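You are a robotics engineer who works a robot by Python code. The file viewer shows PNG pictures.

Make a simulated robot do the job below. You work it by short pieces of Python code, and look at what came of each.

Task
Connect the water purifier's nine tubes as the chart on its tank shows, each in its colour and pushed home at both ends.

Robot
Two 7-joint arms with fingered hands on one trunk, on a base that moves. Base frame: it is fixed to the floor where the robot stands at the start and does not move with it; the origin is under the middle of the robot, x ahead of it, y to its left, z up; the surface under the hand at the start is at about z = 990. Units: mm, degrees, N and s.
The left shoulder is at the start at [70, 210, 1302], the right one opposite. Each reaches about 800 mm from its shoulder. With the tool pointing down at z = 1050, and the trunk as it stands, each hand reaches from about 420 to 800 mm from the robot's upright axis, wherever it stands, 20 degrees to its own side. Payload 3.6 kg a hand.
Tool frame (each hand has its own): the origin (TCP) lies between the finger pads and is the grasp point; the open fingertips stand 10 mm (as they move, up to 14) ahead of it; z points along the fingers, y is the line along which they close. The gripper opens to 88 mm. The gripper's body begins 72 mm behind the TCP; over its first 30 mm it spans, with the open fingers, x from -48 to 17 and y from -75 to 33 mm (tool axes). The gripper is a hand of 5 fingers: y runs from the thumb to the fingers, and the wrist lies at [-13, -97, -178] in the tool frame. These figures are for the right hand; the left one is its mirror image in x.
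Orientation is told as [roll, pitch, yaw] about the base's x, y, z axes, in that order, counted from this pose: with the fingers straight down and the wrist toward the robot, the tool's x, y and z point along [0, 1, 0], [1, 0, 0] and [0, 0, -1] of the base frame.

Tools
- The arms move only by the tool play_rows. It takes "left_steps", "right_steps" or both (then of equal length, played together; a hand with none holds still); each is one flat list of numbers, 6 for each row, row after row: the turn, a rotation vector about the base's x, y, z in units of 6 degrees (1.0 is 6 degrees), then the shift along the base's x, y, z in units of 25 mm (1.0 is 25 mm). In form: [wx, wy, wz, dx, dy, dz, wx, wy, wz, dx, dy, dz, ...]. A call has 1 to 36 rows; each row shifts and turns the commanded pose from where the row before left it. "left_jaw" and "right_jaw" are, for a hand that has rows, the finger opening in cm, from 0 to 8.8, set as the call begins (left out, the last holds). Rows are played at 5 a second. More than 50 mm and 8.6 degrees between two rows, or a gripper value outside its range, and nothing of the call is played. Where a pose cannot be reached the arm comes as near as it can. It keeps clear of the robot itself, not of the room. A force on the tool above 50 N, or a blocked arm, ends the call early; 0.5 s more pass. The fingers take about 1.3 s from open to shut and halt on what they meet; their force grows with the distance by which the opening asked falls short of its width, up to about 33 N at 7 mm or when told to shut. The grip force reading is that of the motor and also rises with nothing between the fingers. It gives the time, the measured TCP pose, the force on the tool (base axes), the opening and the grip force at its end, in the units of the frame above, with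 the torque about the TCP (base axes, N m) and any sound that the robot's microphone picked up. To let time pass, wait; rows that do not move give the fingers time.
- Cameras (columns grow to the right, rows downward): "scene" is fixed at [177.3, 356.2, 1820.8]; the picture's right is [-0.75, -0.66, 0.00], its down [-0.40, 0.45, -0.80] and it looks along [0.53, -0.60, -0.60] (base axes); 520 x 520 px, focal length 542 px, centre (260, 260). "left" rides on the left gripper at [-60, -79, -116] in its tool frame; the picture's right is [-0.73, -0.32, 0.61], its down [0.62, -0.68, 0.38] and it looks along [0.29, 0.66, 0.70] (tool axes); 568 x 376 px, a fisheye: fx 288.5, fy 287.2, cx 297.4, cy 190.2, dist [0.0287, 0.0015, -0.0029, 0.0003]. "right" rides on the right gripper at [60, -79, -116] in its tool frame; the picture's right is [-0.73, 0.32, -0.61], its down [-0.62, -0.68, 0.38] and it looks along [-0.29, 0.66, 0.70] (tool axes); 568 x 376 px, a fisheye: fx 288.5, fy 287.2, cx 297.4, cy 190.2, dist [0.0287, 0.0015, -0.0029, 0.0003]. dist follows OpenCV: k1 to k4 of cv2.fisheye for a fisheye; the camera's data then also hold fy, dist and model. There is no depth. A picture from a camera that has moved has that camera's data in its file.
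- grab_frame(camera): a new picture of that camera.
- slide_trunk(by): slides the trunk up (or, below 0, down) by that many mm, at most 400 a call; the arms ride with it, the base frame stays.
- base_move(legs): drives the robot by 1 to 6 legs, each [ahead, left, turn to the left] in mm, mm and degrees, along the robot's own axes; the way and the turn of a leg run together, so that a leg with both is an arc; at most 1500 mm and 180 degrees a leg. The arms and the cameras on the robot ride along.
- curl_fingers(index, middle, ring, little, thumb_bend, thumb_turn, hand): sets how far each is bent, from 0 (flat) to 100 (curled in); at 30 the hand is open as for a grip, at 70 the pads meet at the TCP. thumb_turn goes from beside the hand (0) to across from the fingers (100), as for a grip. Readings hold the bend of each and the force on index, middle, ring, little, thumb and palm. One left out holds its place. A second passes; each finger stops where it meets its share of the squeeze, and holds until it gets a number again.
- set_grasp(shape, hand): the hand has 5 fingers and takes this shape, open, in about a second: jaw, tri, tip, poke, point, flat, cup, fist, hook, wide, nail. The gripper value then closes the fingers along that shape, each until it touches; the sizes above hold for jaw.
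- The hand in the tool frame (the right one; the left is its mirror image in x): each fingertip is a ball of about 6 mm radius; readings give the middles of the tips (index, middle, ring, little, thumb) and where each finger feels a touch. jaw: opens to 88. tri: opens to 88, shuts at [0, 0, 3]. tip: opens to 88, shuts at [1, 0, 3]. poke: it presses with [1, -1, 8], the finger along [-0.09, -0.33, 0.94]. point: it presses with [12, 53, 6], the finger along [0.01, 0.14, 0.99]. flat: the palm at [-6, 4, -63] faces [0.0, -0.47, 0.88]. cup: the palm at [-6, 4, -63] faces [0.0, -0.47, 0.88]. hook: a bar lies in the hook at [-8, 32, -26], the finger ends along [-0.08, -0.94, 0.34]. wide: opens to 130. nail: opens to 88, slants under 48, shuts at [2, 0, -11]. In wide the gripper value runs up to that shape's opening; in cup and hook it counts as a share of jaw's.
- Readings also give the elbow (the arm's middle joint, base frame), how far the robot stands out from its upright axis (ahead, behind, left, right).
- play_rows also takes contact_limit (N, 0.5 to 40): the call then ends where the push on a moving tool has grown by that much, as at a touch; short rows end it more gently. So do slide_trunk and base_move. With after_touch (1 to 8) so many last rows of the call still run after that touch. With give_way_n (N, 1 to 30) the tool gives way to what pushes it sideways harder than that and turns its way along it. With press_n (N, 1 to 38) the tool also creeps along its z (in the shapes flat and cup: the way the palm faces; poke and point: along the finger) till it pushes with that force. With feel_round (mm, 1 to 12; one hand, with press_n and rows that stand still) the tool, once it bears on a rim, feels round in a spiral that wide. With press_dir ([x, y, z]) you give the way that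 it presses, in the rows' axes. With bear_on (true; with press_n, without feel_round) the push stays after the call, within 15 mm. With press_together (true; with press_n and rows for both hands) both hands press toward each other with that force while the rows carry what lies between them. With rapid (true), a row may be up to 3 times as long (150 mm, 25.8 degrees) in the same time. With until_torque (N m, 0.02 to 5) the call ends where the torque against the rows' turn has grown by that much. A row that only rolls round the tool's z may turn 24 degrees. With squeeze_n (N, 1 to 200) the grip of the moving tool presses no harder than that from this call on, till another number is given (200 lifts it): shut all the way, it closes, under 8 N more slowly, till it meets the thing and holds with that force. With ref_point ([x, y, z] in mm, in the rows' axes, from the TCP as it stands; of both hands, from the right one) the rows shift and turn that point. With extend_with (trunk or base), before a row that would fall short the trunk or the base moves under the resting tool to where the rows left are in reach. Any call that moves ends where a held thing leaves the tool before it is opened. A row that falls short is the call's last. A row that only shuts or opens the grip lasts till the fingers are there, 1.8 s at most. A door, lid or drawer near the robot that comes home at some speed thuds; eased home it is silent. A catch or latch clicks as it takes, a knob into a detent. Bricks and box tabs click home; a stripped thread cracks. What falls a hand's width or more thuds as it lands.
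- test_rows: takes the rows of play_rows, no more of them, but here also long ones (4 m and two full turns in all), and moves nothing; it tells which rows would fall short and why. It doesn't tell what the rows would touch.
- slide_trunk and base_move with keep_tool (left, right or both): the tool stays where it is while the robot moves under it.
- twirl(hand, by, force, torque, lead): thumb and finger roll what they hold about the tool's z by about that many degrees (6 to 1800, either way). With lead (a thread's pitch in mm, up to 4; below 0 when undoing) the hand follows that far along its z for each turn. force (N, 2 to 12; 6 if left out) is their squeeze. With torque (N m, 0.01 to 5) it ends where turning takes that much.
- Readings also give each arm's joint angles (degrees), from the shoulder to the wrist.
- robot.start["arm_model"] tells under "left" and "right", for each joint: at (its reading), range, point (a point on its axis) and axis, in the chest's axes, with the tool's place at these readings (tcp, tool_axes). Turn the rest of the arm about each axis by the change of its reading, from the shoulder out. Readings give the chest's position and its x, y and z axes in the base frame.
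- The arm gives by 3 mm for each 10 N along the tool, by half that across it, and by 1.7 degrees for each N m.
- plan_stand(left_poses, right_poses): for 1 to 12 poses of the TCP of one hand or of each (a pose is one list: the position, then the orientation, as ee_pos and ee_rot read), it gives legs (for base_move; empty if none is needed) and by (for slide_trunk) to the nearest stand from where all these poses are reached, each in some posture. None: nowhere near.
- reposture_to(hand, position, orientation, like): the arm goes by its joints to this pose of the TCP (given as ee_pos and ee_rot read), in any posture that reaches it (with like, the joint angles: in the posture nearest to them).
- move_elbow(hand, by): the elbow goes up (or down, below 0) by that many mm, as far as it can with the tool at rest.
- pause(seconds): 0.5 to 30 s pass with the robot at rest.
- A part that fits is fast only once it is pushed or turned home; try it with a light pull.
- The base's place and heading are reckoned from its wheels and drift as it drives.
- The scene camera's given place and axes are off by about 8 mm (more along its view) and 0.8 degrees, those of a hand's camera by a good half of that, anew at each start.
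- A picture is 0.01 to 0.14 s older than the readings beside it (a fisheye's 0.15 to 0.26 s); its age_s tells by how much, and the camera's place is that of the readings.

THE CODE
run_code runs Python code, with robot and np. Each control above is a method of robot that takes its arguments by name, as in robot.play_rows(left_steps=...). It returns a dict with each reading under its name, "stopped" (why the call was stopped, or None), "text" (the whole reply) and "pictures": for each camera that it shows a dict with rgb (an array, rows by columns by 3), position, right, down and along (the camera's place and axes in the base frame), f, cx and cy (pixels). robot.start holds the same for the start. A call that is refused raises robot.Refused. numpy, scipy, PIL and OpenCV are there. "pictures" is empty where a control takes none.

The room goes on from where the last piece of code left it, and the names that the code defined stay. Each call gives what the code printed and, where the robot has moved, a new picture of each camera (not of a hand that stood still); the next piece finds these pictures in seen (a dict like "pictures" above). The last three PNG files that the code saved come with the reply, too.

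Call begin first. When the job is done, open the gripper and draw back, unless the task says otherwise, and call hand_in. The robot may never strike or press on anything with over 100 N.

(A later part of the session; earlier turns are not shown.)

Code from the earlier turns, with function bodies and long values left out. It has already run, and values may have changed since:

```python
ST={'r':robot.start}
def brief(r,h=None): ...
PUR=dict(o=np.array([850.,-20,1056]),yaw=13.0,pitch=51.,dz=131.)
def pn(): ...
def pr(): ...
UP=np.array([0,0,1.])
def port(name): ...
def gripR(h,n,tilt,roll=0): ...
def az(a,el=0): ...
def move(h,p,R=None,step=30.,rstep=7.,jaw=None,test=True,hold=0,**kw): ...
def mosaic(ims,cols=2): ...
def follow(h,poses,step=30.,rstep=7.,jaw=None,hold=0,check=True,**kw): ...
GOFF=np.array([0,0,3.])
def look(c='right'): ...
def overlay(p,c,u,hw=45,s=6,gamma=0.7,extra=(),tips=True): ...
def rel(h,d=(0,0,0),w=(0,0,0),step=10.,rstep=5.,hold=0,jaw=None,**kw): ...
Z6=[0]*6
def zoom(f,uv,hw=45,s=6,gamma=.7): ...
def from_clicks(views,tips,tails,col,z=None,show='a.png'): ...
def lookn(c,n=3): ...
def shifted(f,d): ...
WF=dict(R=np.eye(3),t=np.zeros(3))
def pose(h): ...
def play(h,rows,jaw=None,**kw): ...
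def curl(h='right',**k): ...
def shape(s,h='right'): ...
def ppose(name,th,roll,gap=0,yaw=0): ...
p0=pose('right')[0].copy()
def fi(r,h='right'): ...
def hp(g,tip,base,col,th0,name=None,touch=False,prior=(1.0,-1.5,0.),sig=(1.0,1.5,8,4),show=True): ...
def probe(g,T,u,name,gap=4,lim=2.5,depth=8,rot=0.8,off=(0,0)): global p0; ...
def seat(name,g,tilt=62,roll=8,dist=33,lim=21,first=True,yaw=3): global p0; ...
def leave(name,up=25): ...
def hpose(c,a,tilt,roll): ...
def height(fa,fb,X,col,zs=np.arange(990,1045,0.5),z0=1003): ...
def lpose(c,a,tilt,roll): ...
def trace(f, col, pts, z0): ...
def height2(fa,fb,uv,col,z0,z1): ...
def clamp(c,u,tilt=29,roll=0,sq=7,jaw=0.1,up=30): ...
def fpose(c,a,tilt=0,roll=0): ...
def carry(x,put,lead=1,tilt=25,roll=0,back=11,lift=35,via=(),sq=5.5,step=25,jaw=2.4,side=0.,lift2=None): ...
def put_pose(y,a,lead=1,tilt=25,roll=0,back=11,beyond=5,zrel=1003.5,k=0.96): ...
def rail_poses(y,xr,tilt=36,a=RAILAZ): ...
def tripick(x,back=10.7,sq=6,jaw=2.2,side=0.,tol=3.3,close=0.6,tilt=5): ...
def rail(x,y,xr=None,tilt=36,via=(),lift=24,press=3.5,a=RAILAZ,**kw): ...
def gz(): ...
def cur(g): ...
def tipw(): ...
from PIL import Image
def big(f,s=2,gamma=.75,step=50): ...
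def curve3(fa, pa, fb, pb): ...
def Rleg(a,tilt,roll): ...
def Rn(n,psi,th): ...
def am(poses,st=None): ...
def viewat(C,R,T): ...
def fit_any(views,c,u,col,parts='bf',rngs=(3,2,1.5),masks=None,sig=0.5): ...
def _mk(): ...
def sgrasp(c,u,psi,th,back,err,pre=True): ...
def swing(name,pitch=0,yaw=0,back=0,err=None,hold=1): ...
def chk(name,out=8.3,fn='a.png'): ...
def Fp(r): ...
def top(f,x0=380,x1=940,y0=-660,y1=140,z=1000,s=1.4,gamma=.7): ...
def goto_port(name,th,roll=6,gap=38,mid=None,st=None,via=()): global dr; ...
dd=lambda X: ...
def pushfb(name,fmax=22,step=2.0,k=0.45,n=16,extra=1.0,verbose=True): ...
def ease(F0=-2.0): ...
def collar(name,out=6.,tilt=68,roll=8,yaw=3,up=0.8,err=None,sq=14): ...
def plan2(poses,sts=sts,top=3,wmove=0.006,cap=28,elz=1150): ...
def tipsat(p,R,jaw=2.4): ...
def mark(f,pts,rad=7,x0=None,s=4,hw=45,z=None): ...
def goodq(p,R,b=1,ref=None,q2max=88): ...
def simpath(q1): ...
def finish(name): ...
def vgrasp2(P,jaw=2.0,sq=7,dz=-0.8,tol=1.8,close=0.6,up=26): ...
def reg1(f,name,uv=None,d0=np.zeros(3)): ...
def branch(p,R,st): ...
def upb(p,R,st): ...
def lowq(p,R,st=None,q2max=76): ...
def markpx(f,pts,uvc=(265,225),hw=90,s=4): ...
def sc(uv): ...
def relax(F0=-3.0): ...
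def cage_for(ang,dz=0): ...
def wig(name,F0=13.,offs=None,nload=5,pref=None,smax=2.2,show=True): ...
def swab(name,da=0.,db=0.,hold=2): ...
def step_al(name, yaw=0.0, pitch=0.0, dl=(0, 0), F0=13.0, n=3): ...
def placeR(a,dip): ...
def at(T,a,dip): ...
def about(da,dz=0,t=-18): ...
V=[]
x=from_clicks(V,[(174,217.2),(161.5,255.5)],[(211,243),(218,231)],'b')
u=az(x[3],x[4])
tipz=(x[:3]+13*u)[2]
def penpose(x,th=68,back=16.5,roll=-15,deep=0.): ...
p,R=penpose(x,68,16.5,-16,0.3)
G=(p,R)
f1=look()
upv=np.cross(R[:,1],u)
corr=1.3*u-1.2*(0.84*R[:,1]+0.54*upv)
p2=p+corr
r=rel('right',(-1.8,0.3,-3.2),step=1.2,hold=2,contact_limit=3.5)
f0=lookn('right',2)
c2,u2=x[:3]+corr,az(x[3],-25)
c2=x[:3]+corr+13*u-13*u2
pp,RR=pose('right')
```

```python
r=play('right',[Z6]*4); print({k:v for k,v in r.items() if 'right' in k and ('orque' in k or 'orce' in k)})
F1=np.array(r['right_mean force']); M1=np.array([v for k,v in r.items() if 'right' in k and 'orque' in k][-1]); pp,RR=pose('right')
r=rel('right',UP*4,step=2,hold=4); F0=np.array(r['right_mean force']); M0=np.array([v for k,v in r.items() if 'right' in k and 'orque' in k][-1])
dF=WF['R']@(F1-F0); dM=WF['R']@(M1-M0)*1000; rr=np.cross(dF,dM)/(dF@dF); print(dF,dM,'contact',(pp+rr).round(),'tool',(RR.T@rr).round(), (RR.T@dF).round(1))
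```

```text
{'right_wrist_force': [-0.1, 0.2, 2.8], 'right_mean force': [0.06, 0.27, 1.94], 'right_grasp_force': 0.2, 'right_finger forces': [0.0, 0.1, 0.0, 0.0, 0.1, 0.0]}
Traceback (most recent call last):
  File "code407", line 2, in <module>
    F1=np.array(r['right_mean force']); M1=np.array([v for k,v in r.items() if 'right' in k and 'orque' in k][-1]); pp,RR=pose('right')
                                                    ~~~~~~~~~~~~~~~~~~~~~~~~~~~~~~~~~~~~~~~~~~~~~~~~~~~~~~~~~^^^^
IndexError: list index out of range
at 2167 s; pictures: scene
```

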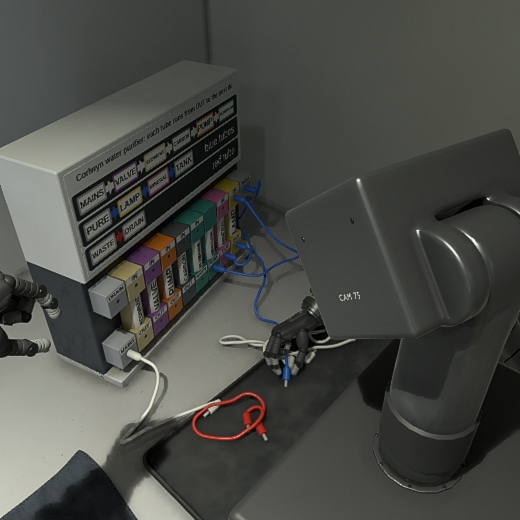

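```python
pp,RR=pose('right'); cgw=pp+RR@GOFF
R3=gripR('right',u,63,-14); p3=cgw-R3@GOFF
r=move('right',p3,R3,step=2,rstep=3,test=False)
r=move('right',p2-UP*0.8,R3,step=1.2,hold=3,test=False,contact_limit=3); fi(r); print((pose('right')[0]-p2).round(1)); f0=lookn('right',2)
c2,u2=x[:3]+corr,az(x[3],-27); c2=x[:3]+corr+13*u-13*u2
Image.fromarray(overlay(f0,c2,u2,hw=42,s=10)).save('a.png')
pp,RR=pose('right'); print([np.round(RR.T@(c2-k*u2-pp),1) for k in (14,16.5,19)])
```

```text
t 2168.6 open 19.6 ff [0.0, 0.0, 0.1] tips [[6.8, 15.6, 3.5], [-6.8, 16.1, 3.8], [-0.8, -15.9, 2.7]] F [0.16, -0.15, 0.72] touch [] 
[-0.1  0.1 -1.4]
[array([1.1, 0. , 4.5]), array([-0.2, -0. ,  2.3]), array([-1.4, -0.1,  0.2])]
at 2169 s; pictures: scene, right, a.png
```

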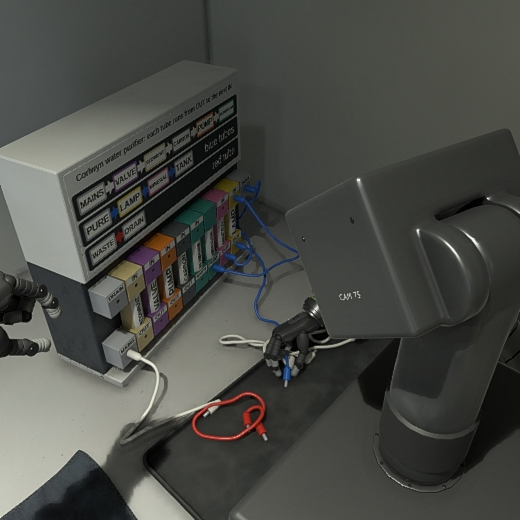

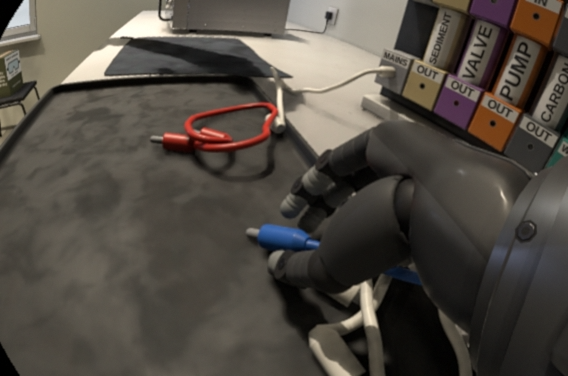

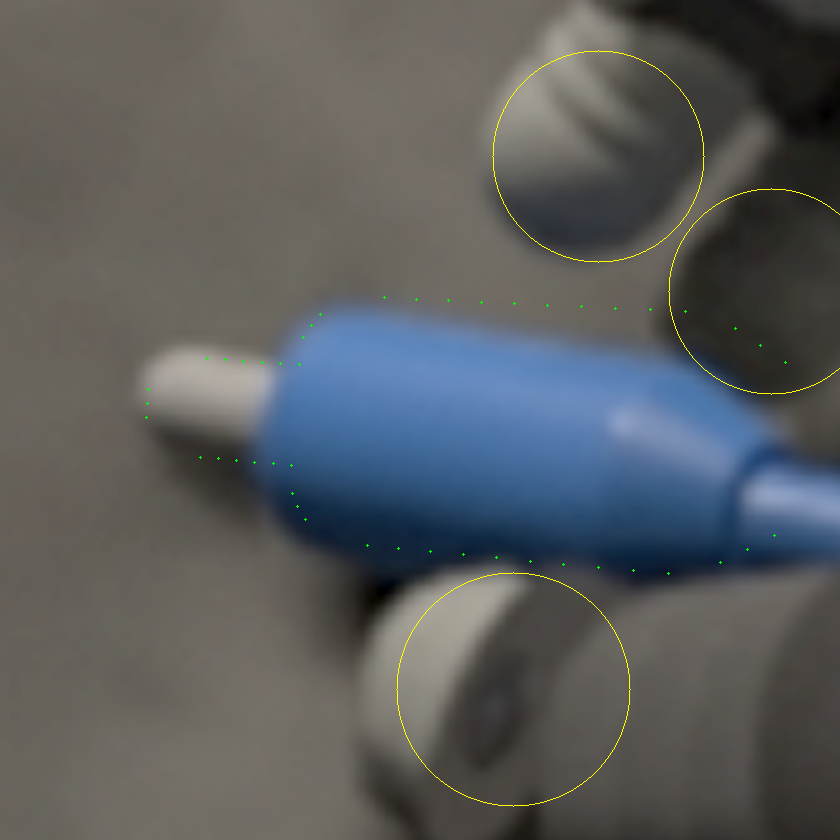

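```python
upv=np.cross(R3[:,1],u)
r=rel('right',1.3*u2-1.0*R3[:,1]-1.0*upv,step=2,hold=1)
r=play('right',[Z6]*7,jaw=0.6,squeeze_n=7); fi(r); f1=look()
r=rel('right',UP*25+[6,-6,0],step=8,hold=1); fi(r); f2=look()
Image.fromarray(mosaic([zoom(v,(280,235),45,6,.65) for v in (f1,f2)],2)).save('b.png')
```

```text
t 2172.1 open 9.5 ff [3.4, 2.0, 4.7] tips [[8.3, 12.1, 4.1], [-6.9, 9.9, 3.0], [-0.4, -9.4, 2.2]] F [0.52, 0.17, 1.33] touch [[5.3, 7.7, 5.4], [-5.2, 5.9, 2.4], [0.0, -5.8, 1.9]] 
t 2173.4 open 8.7 ff [3.1, 2.8, 6.1] tips [[7.2, 11.3, 2.9], [-7.2, 8.8, 3.2], [-0.4, -9.4, 2.2]] F [0.3, -0.3, 1.1] touch [[6.0, 8.5, 4.5], [-4.7, 5.9, 2.0], [0.1, -5.6, 1.8]]
at 2173 s; pictures: scene, right, b.png
```

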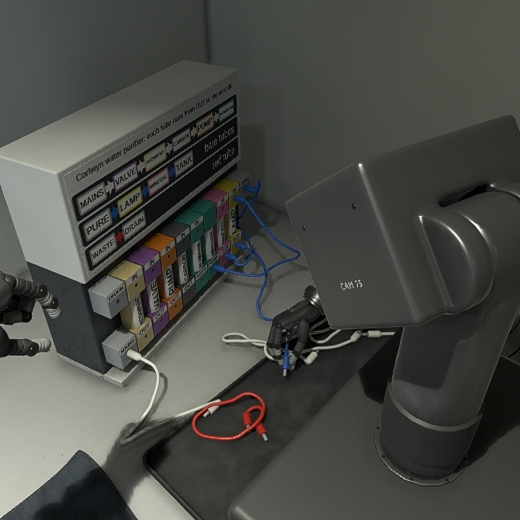

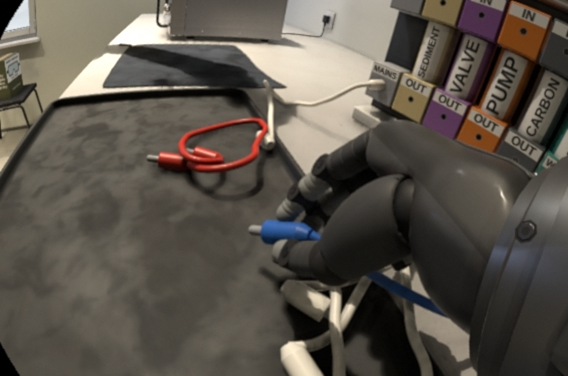

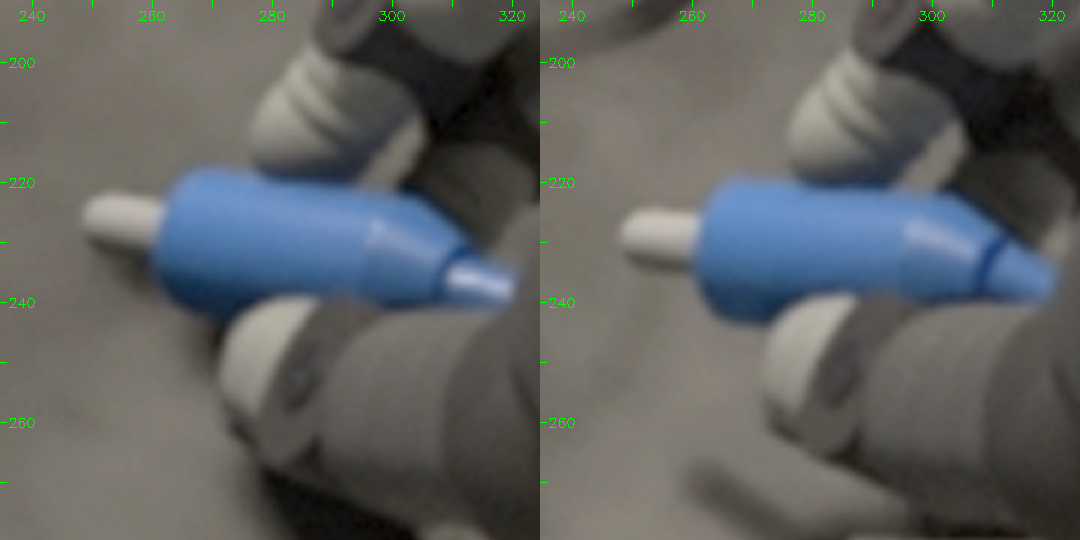

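```python
p,R=pose('right')
MID=[(p+UP*25+[15,-12,0],R),hpose([700,-250,1110],100,45,-3),hpose([745,-290,1155],65,52,3),hpose([800,-345,1190],30,58,6)]
am(MID+[ppose('U7',60,6,42)])
g=goto_port('U7',60,gap=42,mid=MID)
```

```text
[ 632. -230. 1059.] (25, [83, 70, -121, 80, -11, 56, 102], [391, -400, 1353]) (18, [46, 71, -70, 80, 146, -61, -64], [361, -402, 1303])
[ 700. -252. 1112.] (31, [87, 75, -116, 84, -14, 37, 139], [366, -411, 1365]) (32, [28, 72, -40, 84, 132, -46, -18], [338, -406, 1293])
[ 744. -292. 1157.] (34, [7, 69, -10, 96, -90, 34, -138], [307, -406, 1273]) (48, [14, 76, -23, 96, 98, -26, 41], [311, -416, 1307])
[ 798. -346. 1192.] (20, [14, 61, -9, 99, -144, 45, -74], [330, -387, 1243]) (45, [30, 75, -37, 99, 33, -36, 126], [333, -412, 1311])
[ 859. -371. 1190.] (5, [95, 65, -117, 86, -159, 42, -11], [419, -387, 1384]) (30, [49, 63, -53, 86, 19, -50, 142], [398, -383, 1292])
t 2178.2 open 10.4 ff [2.4, 3.2, 4.1] tips [[6.0, 11.4, 3.0], [-7.2, 8.8, 3.2], [-0.4, -9.4, 2.2]] F [-0.4, -1.4, 0.0] touch [[5.4, 9.0, 4.3], [-4.4, 5.6, 1.4], [-0.3, -4.8, 1.7]] 
t 2180.0 open 8.0 ff [2.3, 2.1, 4.0] tips [[6.0, 11.4, 3.0], [-7.7, 9.2, 2.6], [-0.4, -9.4, 2.2]] F [0.13, -0.27, 0.12] touch [[4.8, 8.4, 4.2], [-4.7, 5.6, 2.5], [-0.2, -4.9, 2.4]] 
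right pos [832.0, -396.9, 1190.7] rot [60.2, 5.8, -79.3] F [-0.4, -0.4, -0.7] open 8.0 grip 4.8 q [69.0, 67.6, -80.7, 88.7, 19.7, -47.4, 154.6] elbow [378.3, -405.3, 1334.5]
stopped None base [187.2, 84.7, -1.9] out [681.0, 267.0, 560.0, 546.0] chest [191.9, 83.8, 1381.4]
register: too few 1
hole px [215.5 232.1]
at 2180 s; pictures: scene, right, a.png
```

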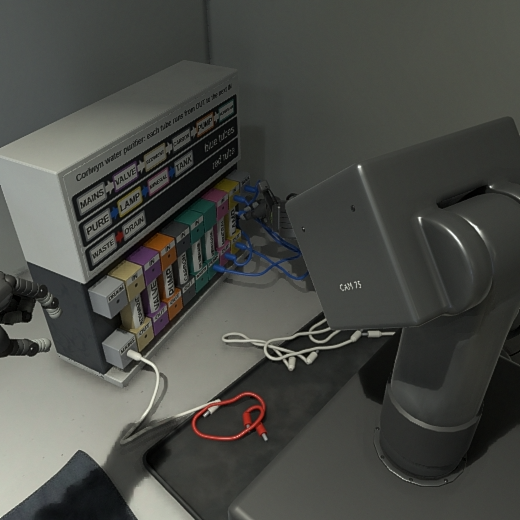

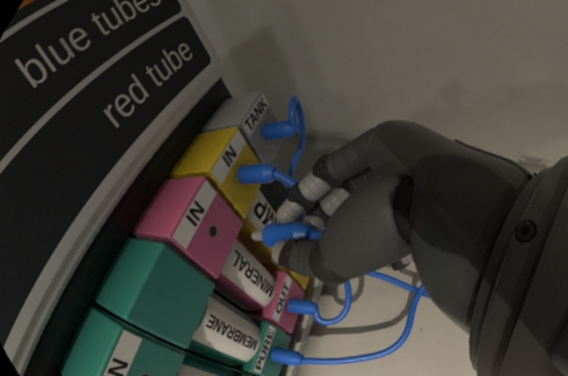

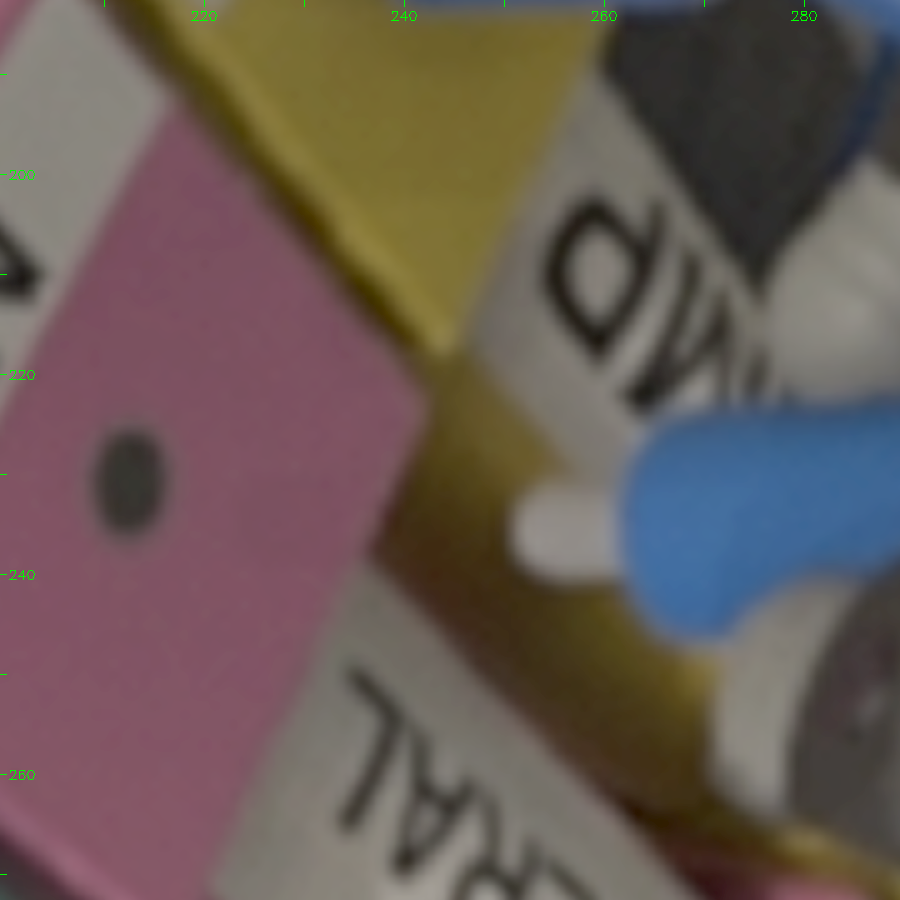

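```python
g,dr=reg1(g,'U7',uv=np.array([212.6,230.8]))
T,u=hp(g,np.array([250.6,235.8]),np.array([261.6,235.6]),'b',66,'U7',sig=(1.0,1.2,10,8))
```

```text
reg1 [-1.33 -0.41 -1.5 ]
front,ey,ev,th,yaw [17.4  2.4 -2.  65.2 -0.3] cost 1.8 nE 9 apex [250.6 235.7] base [261.5 235.7]
tip rel port (n,r,up): [-26.7    2.22  -6.14] axis az/el err [ 0.7 -4.9]
at 2180 s; pictures: b.png
```

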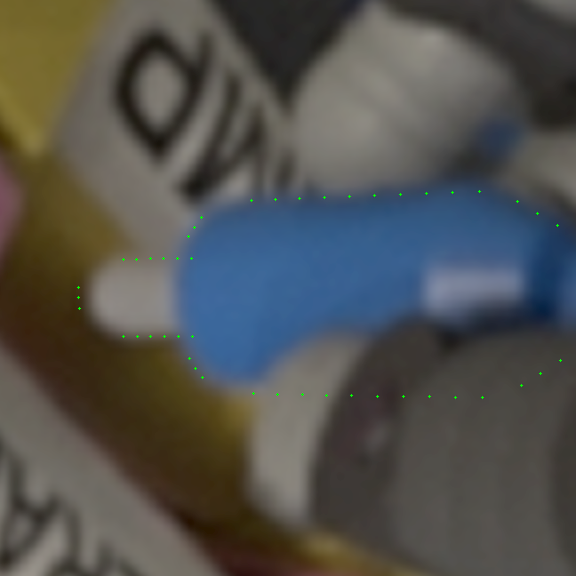

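```python
g=probe(g,T,u,'U7',rot=1.0); adv=(pose('right')[0]-p0)@pn(); print('adv',round(adv,1)); brief(ST['r'],'right')
g=chk('U7',out=7.7,fn='b.png')
```

```text
adv 5.2 F(n,r,z) [-1.2  0.9 -0.7] ff [3.4, 3.8, 0.0, 0.0, 6.1, 0.1] stop 
t 2184.5 open 7.9 ff [3.4, 3.8, 6.1] tips [[6.0, 11.4, 3.0], [-7.7, 9.2, 2.6], [-0.4, -9.4, 2.2]] F [-1.0, -1.1, -0.7] touch [[4.8, 7.6, 3.9], [-5.3, 6.3, 2.6], [0.3, -5.1, 2.0]] stopped in row 12 (right 
register: too few 0
hole px [258.5 235.2]
adv 5.2
right pos [864.1, -387.8, 1193.4] rot [65.1, 6.0, -79.2] F [-1.0, -1.1, -0.7] open 7.9 grip 7.0 q [67.4, 62.0, -78.3, 82.3, 13.8, -45.1, 159.8] elbow [397.8, -390.8, 1324.0]
stopped stopped in row 12 (right hand): the force on the tool changed by as much as was asked; the commanded pose now lies on the row's line, as far along as the tool got base [187.2, 84.7, -1.9] out [711.0, 267.0, 560.0, 533.0] chest [191.7, 83.8, 1381.4]
at 2185 s; pictures: scene, right, a.png, b.png
```

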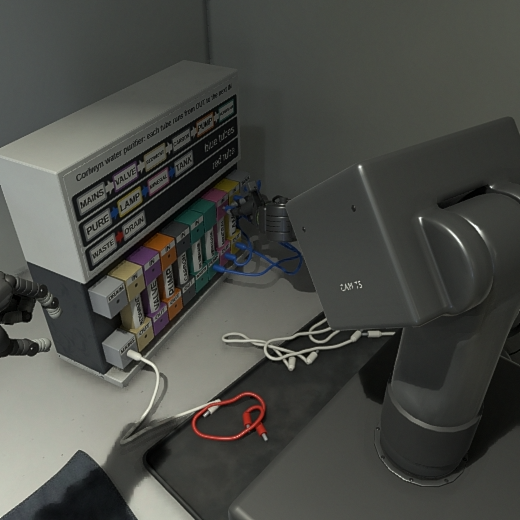

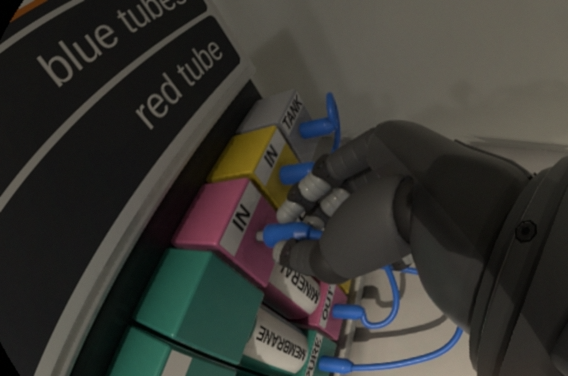

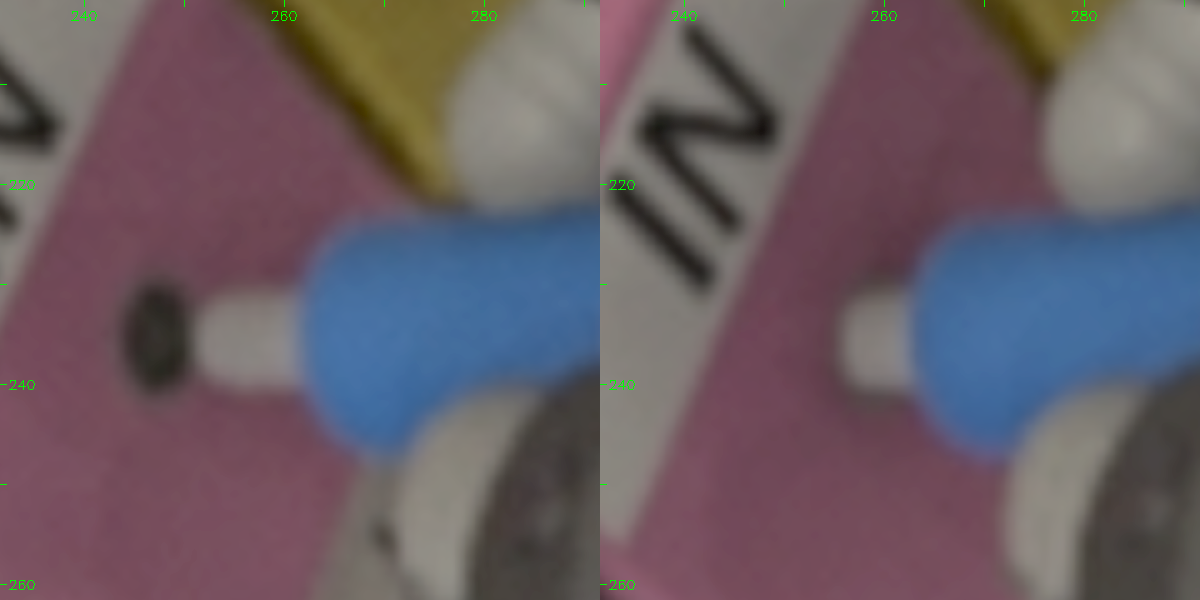

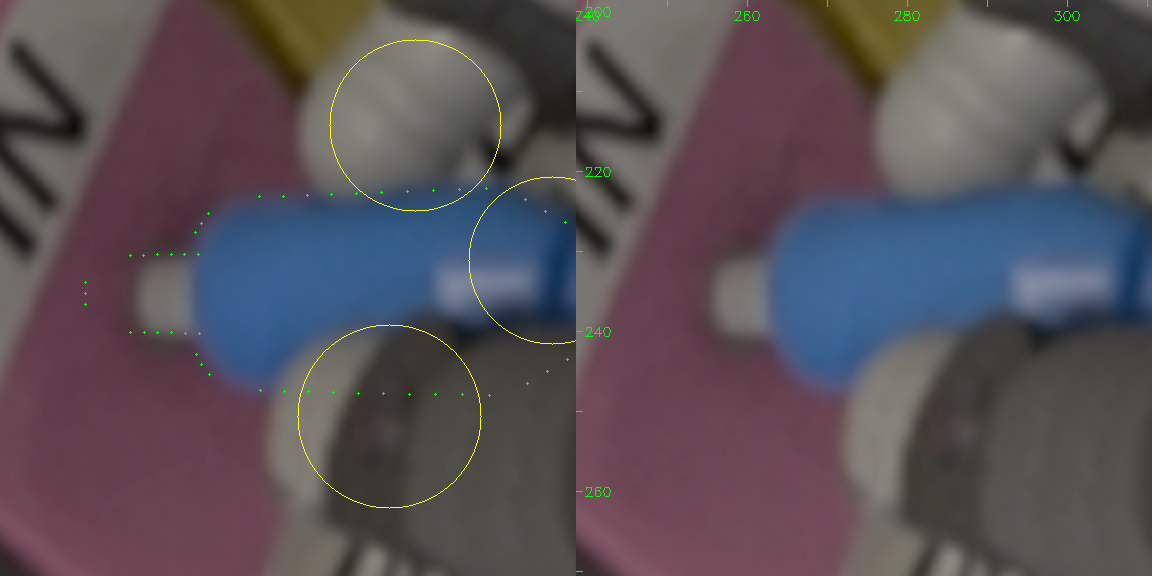

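```python
r=play('right',[Z6]*3,jaw=0.3,squeeze_n=13); fi(r)
ok=wig('U7',F0=17.,offs=[],nload=5,smax=3.2)
```

```text
t 2185.8 open 5.1 ff [6.6, 8.0, 11.2] tips [[8.1, 9.7, 3.3], [-7.4, 7.6, 3.4], [-0.4, -9.3, 1.9]] F [-2.17, -0.98, 0.03] touch [[5.7, 6.5, 3.6], [-4.4, 5.5, 3.3], [0.7, -4.9, 1.9]] 
(0, 0) n,a,b [2.2 0.2 0.1] F [-5.   0.4  0. ] ff [4.6, 5.4, 6.6] op 4.1
(0, 0) n,a,b [4.8 0.4 0.6] F [-6.6 -0.  -0.5] ff [4.2, 5.0, 6.4] op 3.6
(0, 0) n,a,b [7.3 0.6 0.3] F [-9.3  1.2 -0.4] ff [7.0, 8.4, 9.5] op 4.2
(0, 0) n,a,b [ 9.7  0.8 -0.1] F [-12.1   1.2  -0.8] ff [5.8, 8.2, 7.1] op 4.1
(0, 0) n,a,b [11.4  0.4  0. ] F [-10.9   2.1  -0.7] ff [5.8, 6.1, 6.6] op 4.1
NO SNAP U7 t 2192.5
at 2193 s; pictures: scene, right, a.png
```

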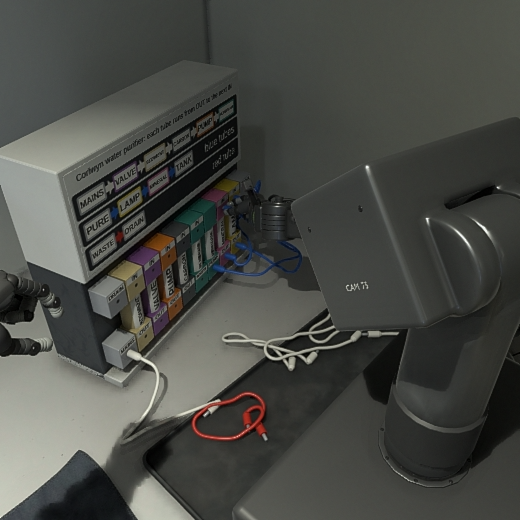

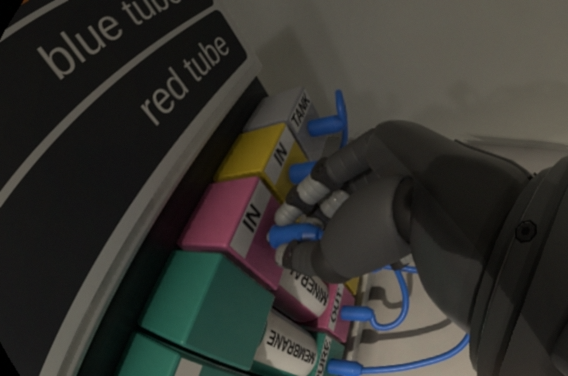

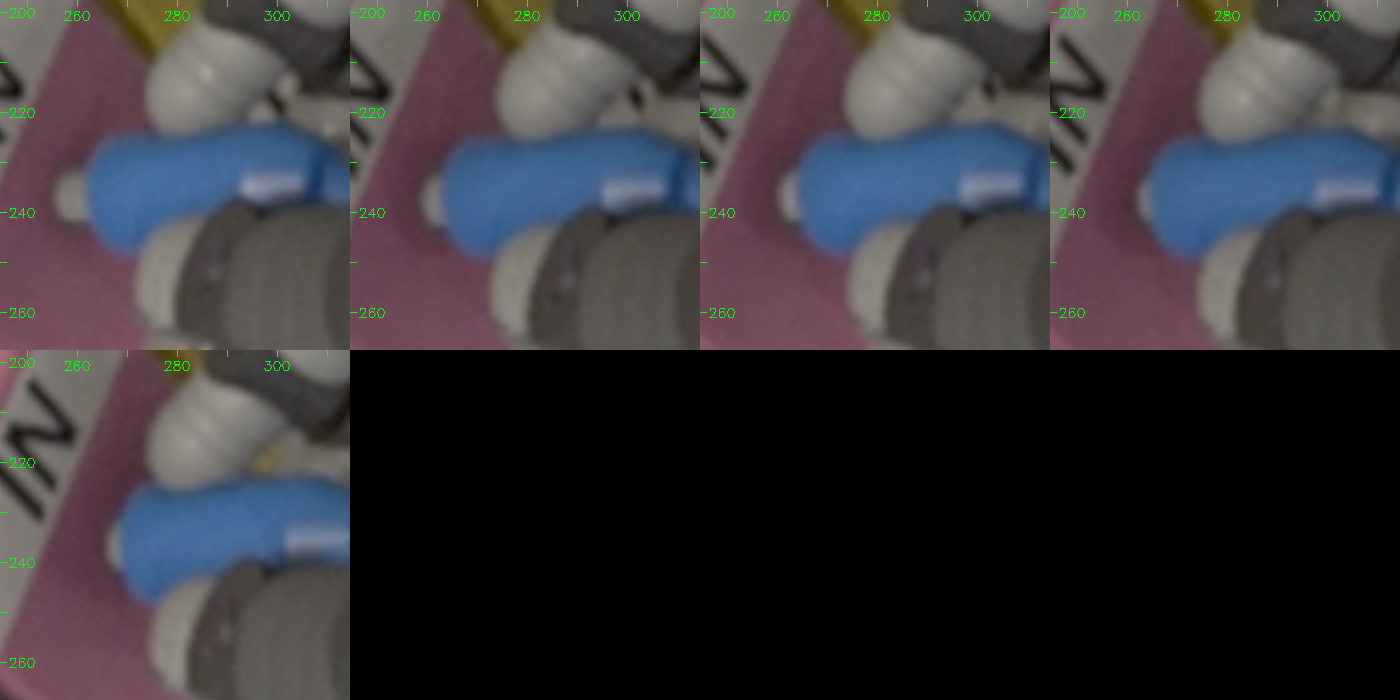

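```python
r=play('right',[Z6]*2,jaw=0.0,squeeze_n=24); fi(r); print(Fp(r))
ok=wig('U7',F0=19.,offs=[],nload=3,smax=2.5,pref=ST['pref'])
```

```text
t 2193.6 open 1.2 ff [15.0, 19.7, 21.4] tips [[11.2, 3.9, 2.2], [-8.6, 9.1, 3.7], [-4.0, -4.4, 0.9]] F [-9.19, -1.89, -1.63] touch [[9.4, 5.1, 4.9], [-6.3, 8.0, 2.5], [-2.1, -1.7, 1.2]] 
[-9.4  0.1 -1.6]
(0, 0) n,a,b [13.5  0.5 -0.4] F [-11.3  -1.5  -2.4] ff [13.9, 20.0, 22.1] op 1.2
(0, 0) n,a,b [12.   0.6  0. ] F [-15.5  -2.7  -3.1] ff [13.4, 20.8, 22.9] op 1.3
(0, 0) n,a,b [13.6 -0.2  0.3] F [-18.1  -2.4  -5.4] ff [12.2, 21.9, 23.2] op 1.4
NO SNAP U7 t 2196.2
at 2196 s; pictures: scene, a.png
```

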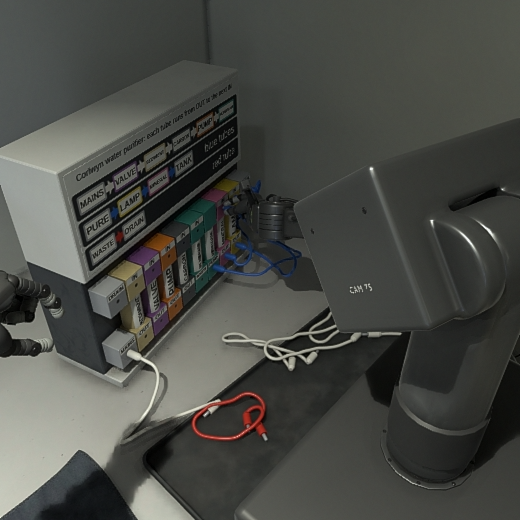

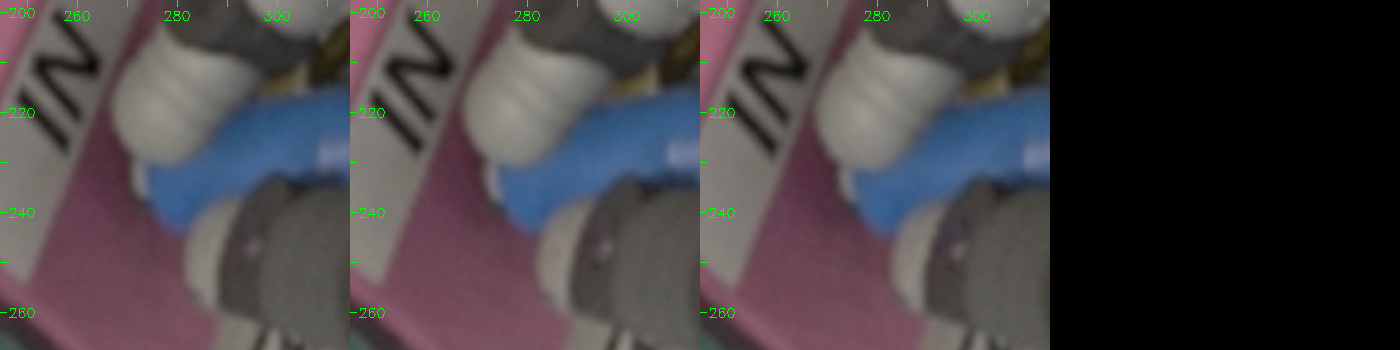

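```python
f=lookn('right',3); g=shifted(f,dr*[1,1,1,0,0,0]); p,R=pose('right'); fi(ST['r']); brief(ST['r'],'right')
for t in [ST['r']['right_fingertips'][i] for i in (0,1,4)]:
    d=p+R@np.array(t)+dr[:3]-port('U7'); print(np.round([d@pn(),d@pr(),d[2]],1))
im=[zoom(f,(295,228),36,8,.6)]
for yw,pt,out in ((0,0,3.5),(5,10,3.5)):
    u=az(PUR['yaw']+yw,-pt); c=port('U7')-out*u; im.append(overlay(g,c,u,hw=36,s=8,tips=False))
Image.fromarray(mosaic(im,3)).save('a.png')
```

```text
t 2196.2 open 1.4 ff [12.2, 21.9, 23.2] tips [[10.1, 4.1, 2.3], [-7.8, 9.6, 4.6], [-5.0, -5.2, 1.2]] F [-18.2, -1.05, -5.37] touch [[8.2, 4.5, 3.8], [-5.8, 7.5, 3.3], [-4.2, -2.4, 1.5]] 
right pos [877.4, -385.5, 1194.2] rot [64.9, 6.1, -79.9] F [-17.7, -1.0, -4.8] open 1.4 grip 23.6 q [67.9, 58.3, -77.9, 77.7, 14.7, -45.0, 158.0] elbow [416.5, -383.1, 1316.2]
stopped None base [187.1, 84.7, -1.9] out [721.0, 267.0, 558.0, 524.0] chest [186.4, 82.4, 1381.9]
[-7.8  3.2 11.1]
[-13.3   6.8  -6.6]
[-15.   -7.5  -1. ]
at 2196 s; pictures: a.png
```

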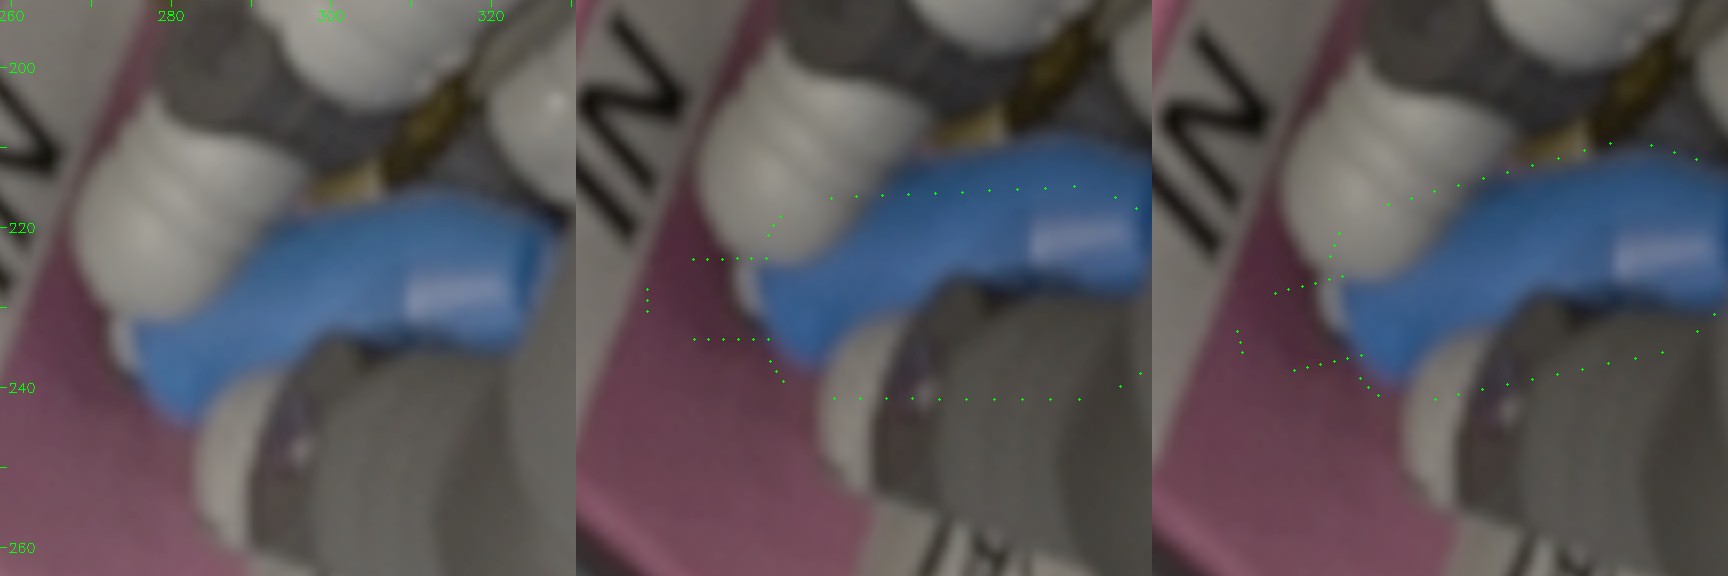

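```python
ok=step_al('U7',yaw=2,pitch=9,dl=(0,-0.8),F0=18.,n=3); brief(ST['r'],'right')
```

```text
F [-16.3  -1.4  -2.9] ff [14.3, 20.3, 21.8] tips [[9.7, 3.5, 1.4], [-7.8, 9.6, 4.6], [-4.9, -4.3, 0.7]]
F [-15.9  -2.3  -1.7] ff [15.4, 19.6, 21.1] tips [[9.7, 3.5, 1.4], [-7.8, 9.6, 4.6], [-5.9, -2.8, -0.7]]
F [-14.6  -2.6  -0.8] ff [25.9, 17.0, 19.8] tips [[9.7, 3.5, 1.4], [-7.8, 9.6, 4.6], [-6.1, -1.6, 0.1]]
NO SNAP 2198.9
right pos [879.3, -382.3, 1190.9] rot [74.1, 6.2, -80.6] F [-14.0, -0.4, -0.1] open 1.0 grip 24.4 q [59.2, 56.7, -69.8, 77.3, -0.7, -43.7, 171.8] elbow [412.9, -375.2, 1292.2]
stopped None base [187.2, 84.7, -1.9] out [721.0, 267.0, 559.0, 521.0] chest [187.7, 83.3, 1380.6]
at 2199 s; pictures: scene, right, a.png
```

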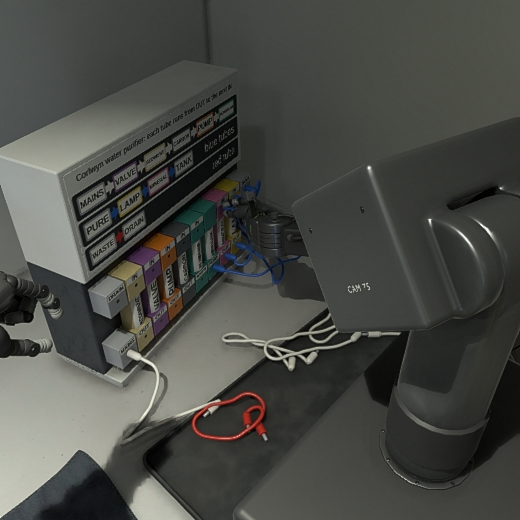

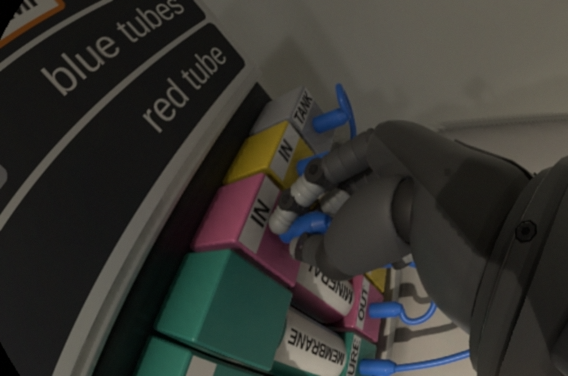

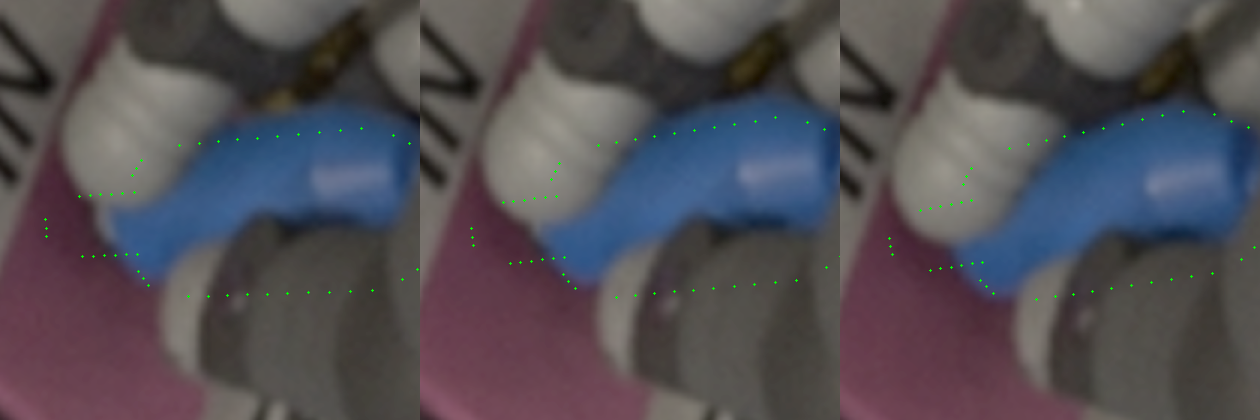

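```python
fr=[]
for i in range(7):
    F=Fp(ST['r']); 
    if F[0]>-1.5: break
    r=rel('right',pn()*max(F[0]*0.33,-2.5)+np.clip(0.25*F[1],-.6,.6)*pr()+np.clip(0.25*F[2],-.6,.6)*UP,step=4,hold=2,**({'jaw':0.3,'squeeze_n':12} if i==2 else {})); d=pose('right')[0]-ST['pref']; print(Fp(r),round(d@pn(),1),[r['right_finger forces'][k] for k in (0,1,4)]); fr.append(look())
Image.fromarray(mosaic([overlay(shifted(f,dr*[1,1,1,0,0,0]),port('U7')-3*pn(),pn(),hw=32,s=5,tips=False) for f in fr],4)).save('a.png')
```

```text
[-11.3  -2.7  -0.4] 13.5 [31.2, 14.8, 19.1]
[-7.4 -1.7  1.1] 15.8 [31.6, 13.4, 18.1]
[-3.6 -4.8  4.1] 14.7 [47.4, 30.6, 0.0]
[-2.1 -6.4  3. ] 13.7 [63.5, 49.0, 0.1]
[ 0.6 -2.9  5. ] 13.5 [64.6, 56.4, 0.1]
at 2204 s; pictures: scene, right, a.png
```

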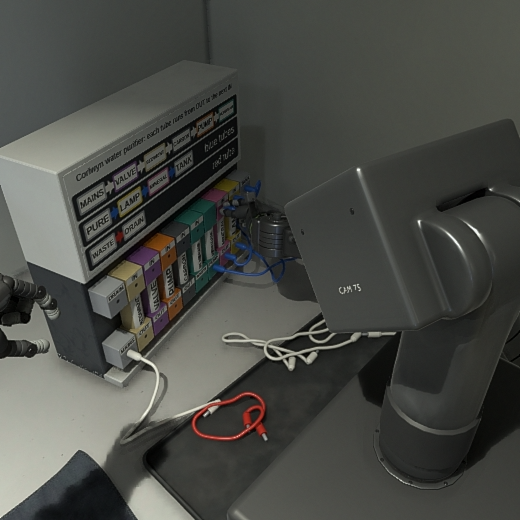

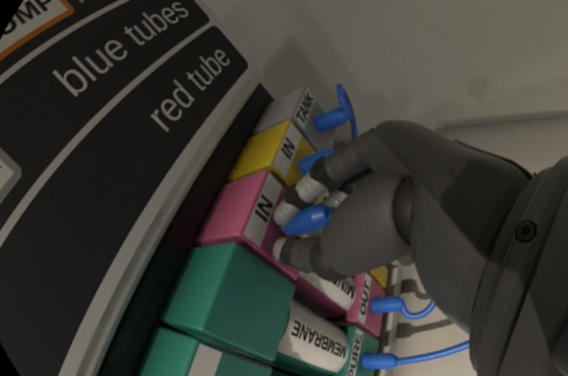

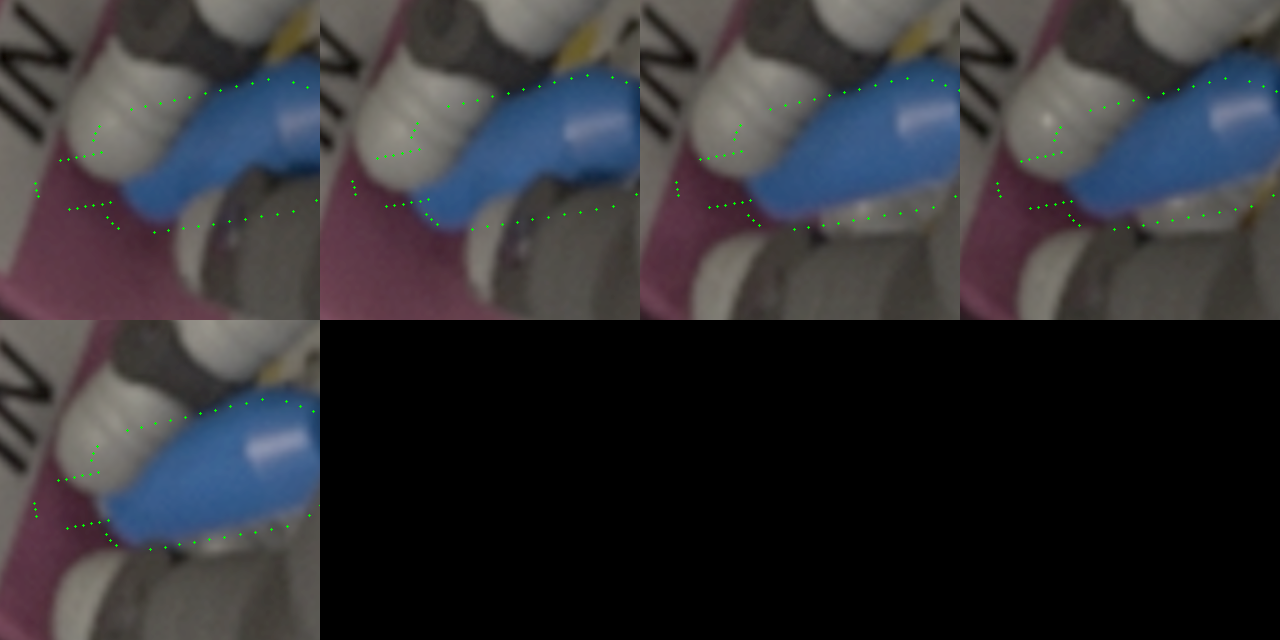

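```python
r=ST['r']; fi(r); print(r['right_touch'],r.get('right_finger bends') or [k for k in r if 'right' in k]); p,R=pose('right')
for t in [r['right_fingertips'][i] for i in (0,1,4)]+[t for t in r['right_touch'] if t]:
    d=p+R@np.array(t)+dr[:3]-port('U7'); print(np.round([d@pn(),d@pr(),d[2]],1))
f=lookn('right',3); Image.fromarray(zoom(f,(300,222),45,10,.55)).save('a.png')
```

```text
t 2204.3 open 3.4 ff [64.6, 56.4, 0.1] tips [[9.2, 10.3, 4.1], [-8.6, 6.7, 2.7], [0.4, -7.5, 2.1]] F [0.09, 2.92, 5.01] touch [[7.2, 10.4, 4.4], [-7.2, 11.3, 1.1]] 
[[7.2, 10.4, 4.4], [-7.2, 11.3, 1.1], None, None, None] ['right_ee_pos', 'right_ee_rot', 'right_wrist_force', 'right_moment', 'right_opening', 'right_grasp_force', 'right_shape', 'right_bend', 'right_finger forces', 'right_fingertips', 'right_joint angles', 'right_elbow', "right joints allow a turn about the tool's z of", 'stopped in row 7 (right hand)', 'stopped in row 5 (right hand)', 'stopped in row 11 (right hand)', 'stopped in row 10 (right hand)', 'stopped in row 3 (right hand)', 'stopped in row 16 (right hand)', 'right hand out of reach, approached as far as the arm can', 'stopped in row 9 (right hand)', 'stopped in row 12 (right hand)', 'stopped in row 6 (right hand)', 'stopped in row 26 (right hand)', 'stopped in row 17 (right hand)', 'stopped in row 8 (right hand)', 'stopped in row 14 (right hand)', 'stopped in row 4 (right hand)', 'right_mean force', 'right_touch']
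[-7.9  0.8  9.5]
[-13.9  -4.7  -6.8]
[-11.8 -17.9   3.5]
[-8.1  0.6  7.5]
[-15.1   0.   -5.5]
at 2204 s; pictures: a.png
```

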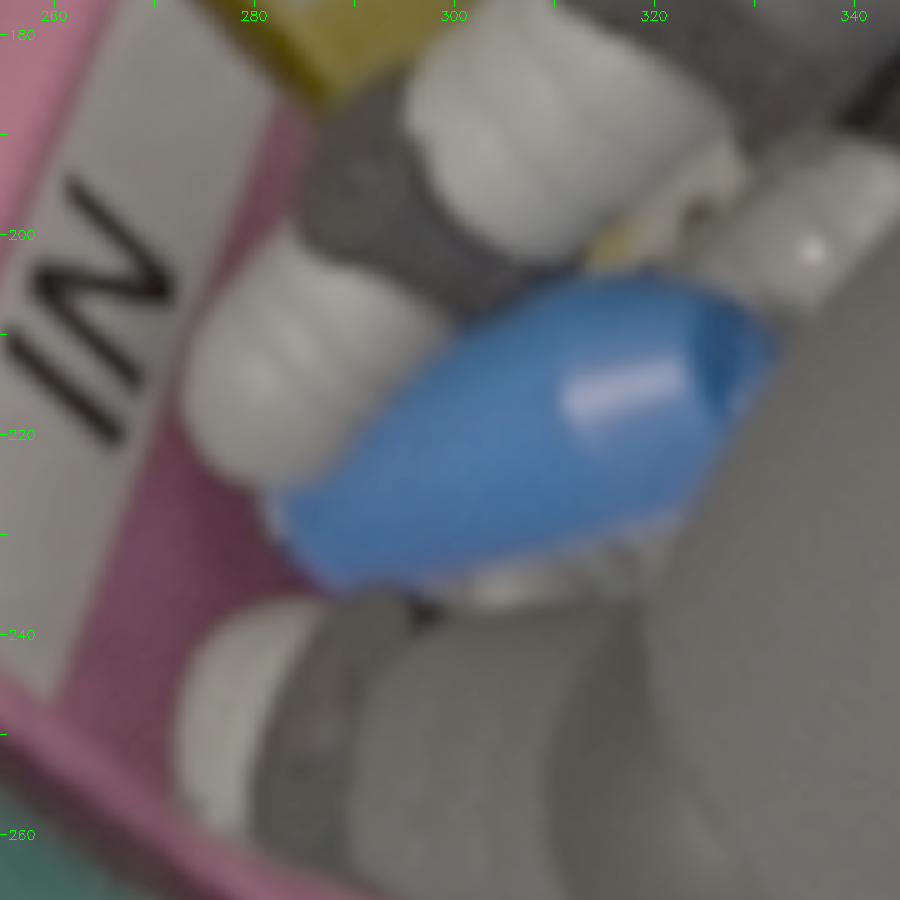

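```python
b=ST['r']['right_bend']; print(b)
r=curl(index=b[0]-11,middle=b[1]+5,thumb_bend=b[4]-8); fi(r); print(r['right_bend']); f=lookn('right',2)
Image.fromarray(overlay(shifted(f,dr*[1,1,1,0,0,0]),port('U7')-3*pn(),pn(),hw=45,s=9,tips=True)).save('a.png')
```

```text
[64.0, 69.0, 95.0, 96.0, 68.0, 100.0]
t 2205.7 open 26.0 ff [1.3, 2.3, 0.0] tips [[10.0, 21.7, 5.2], [-10.2, 7.1, 2.7], [-1.2, -16.9, 1.4]] F [-1.86, 3.71, 2.43] touch [[14.1, 23.0, 11.1], [-5.6, 9.3, -0.6]] 
[54.0, 68.0, 95.0, 96.0, 60.0, 100.0]
at 2206 s; pictures: scene, right, a.png
```

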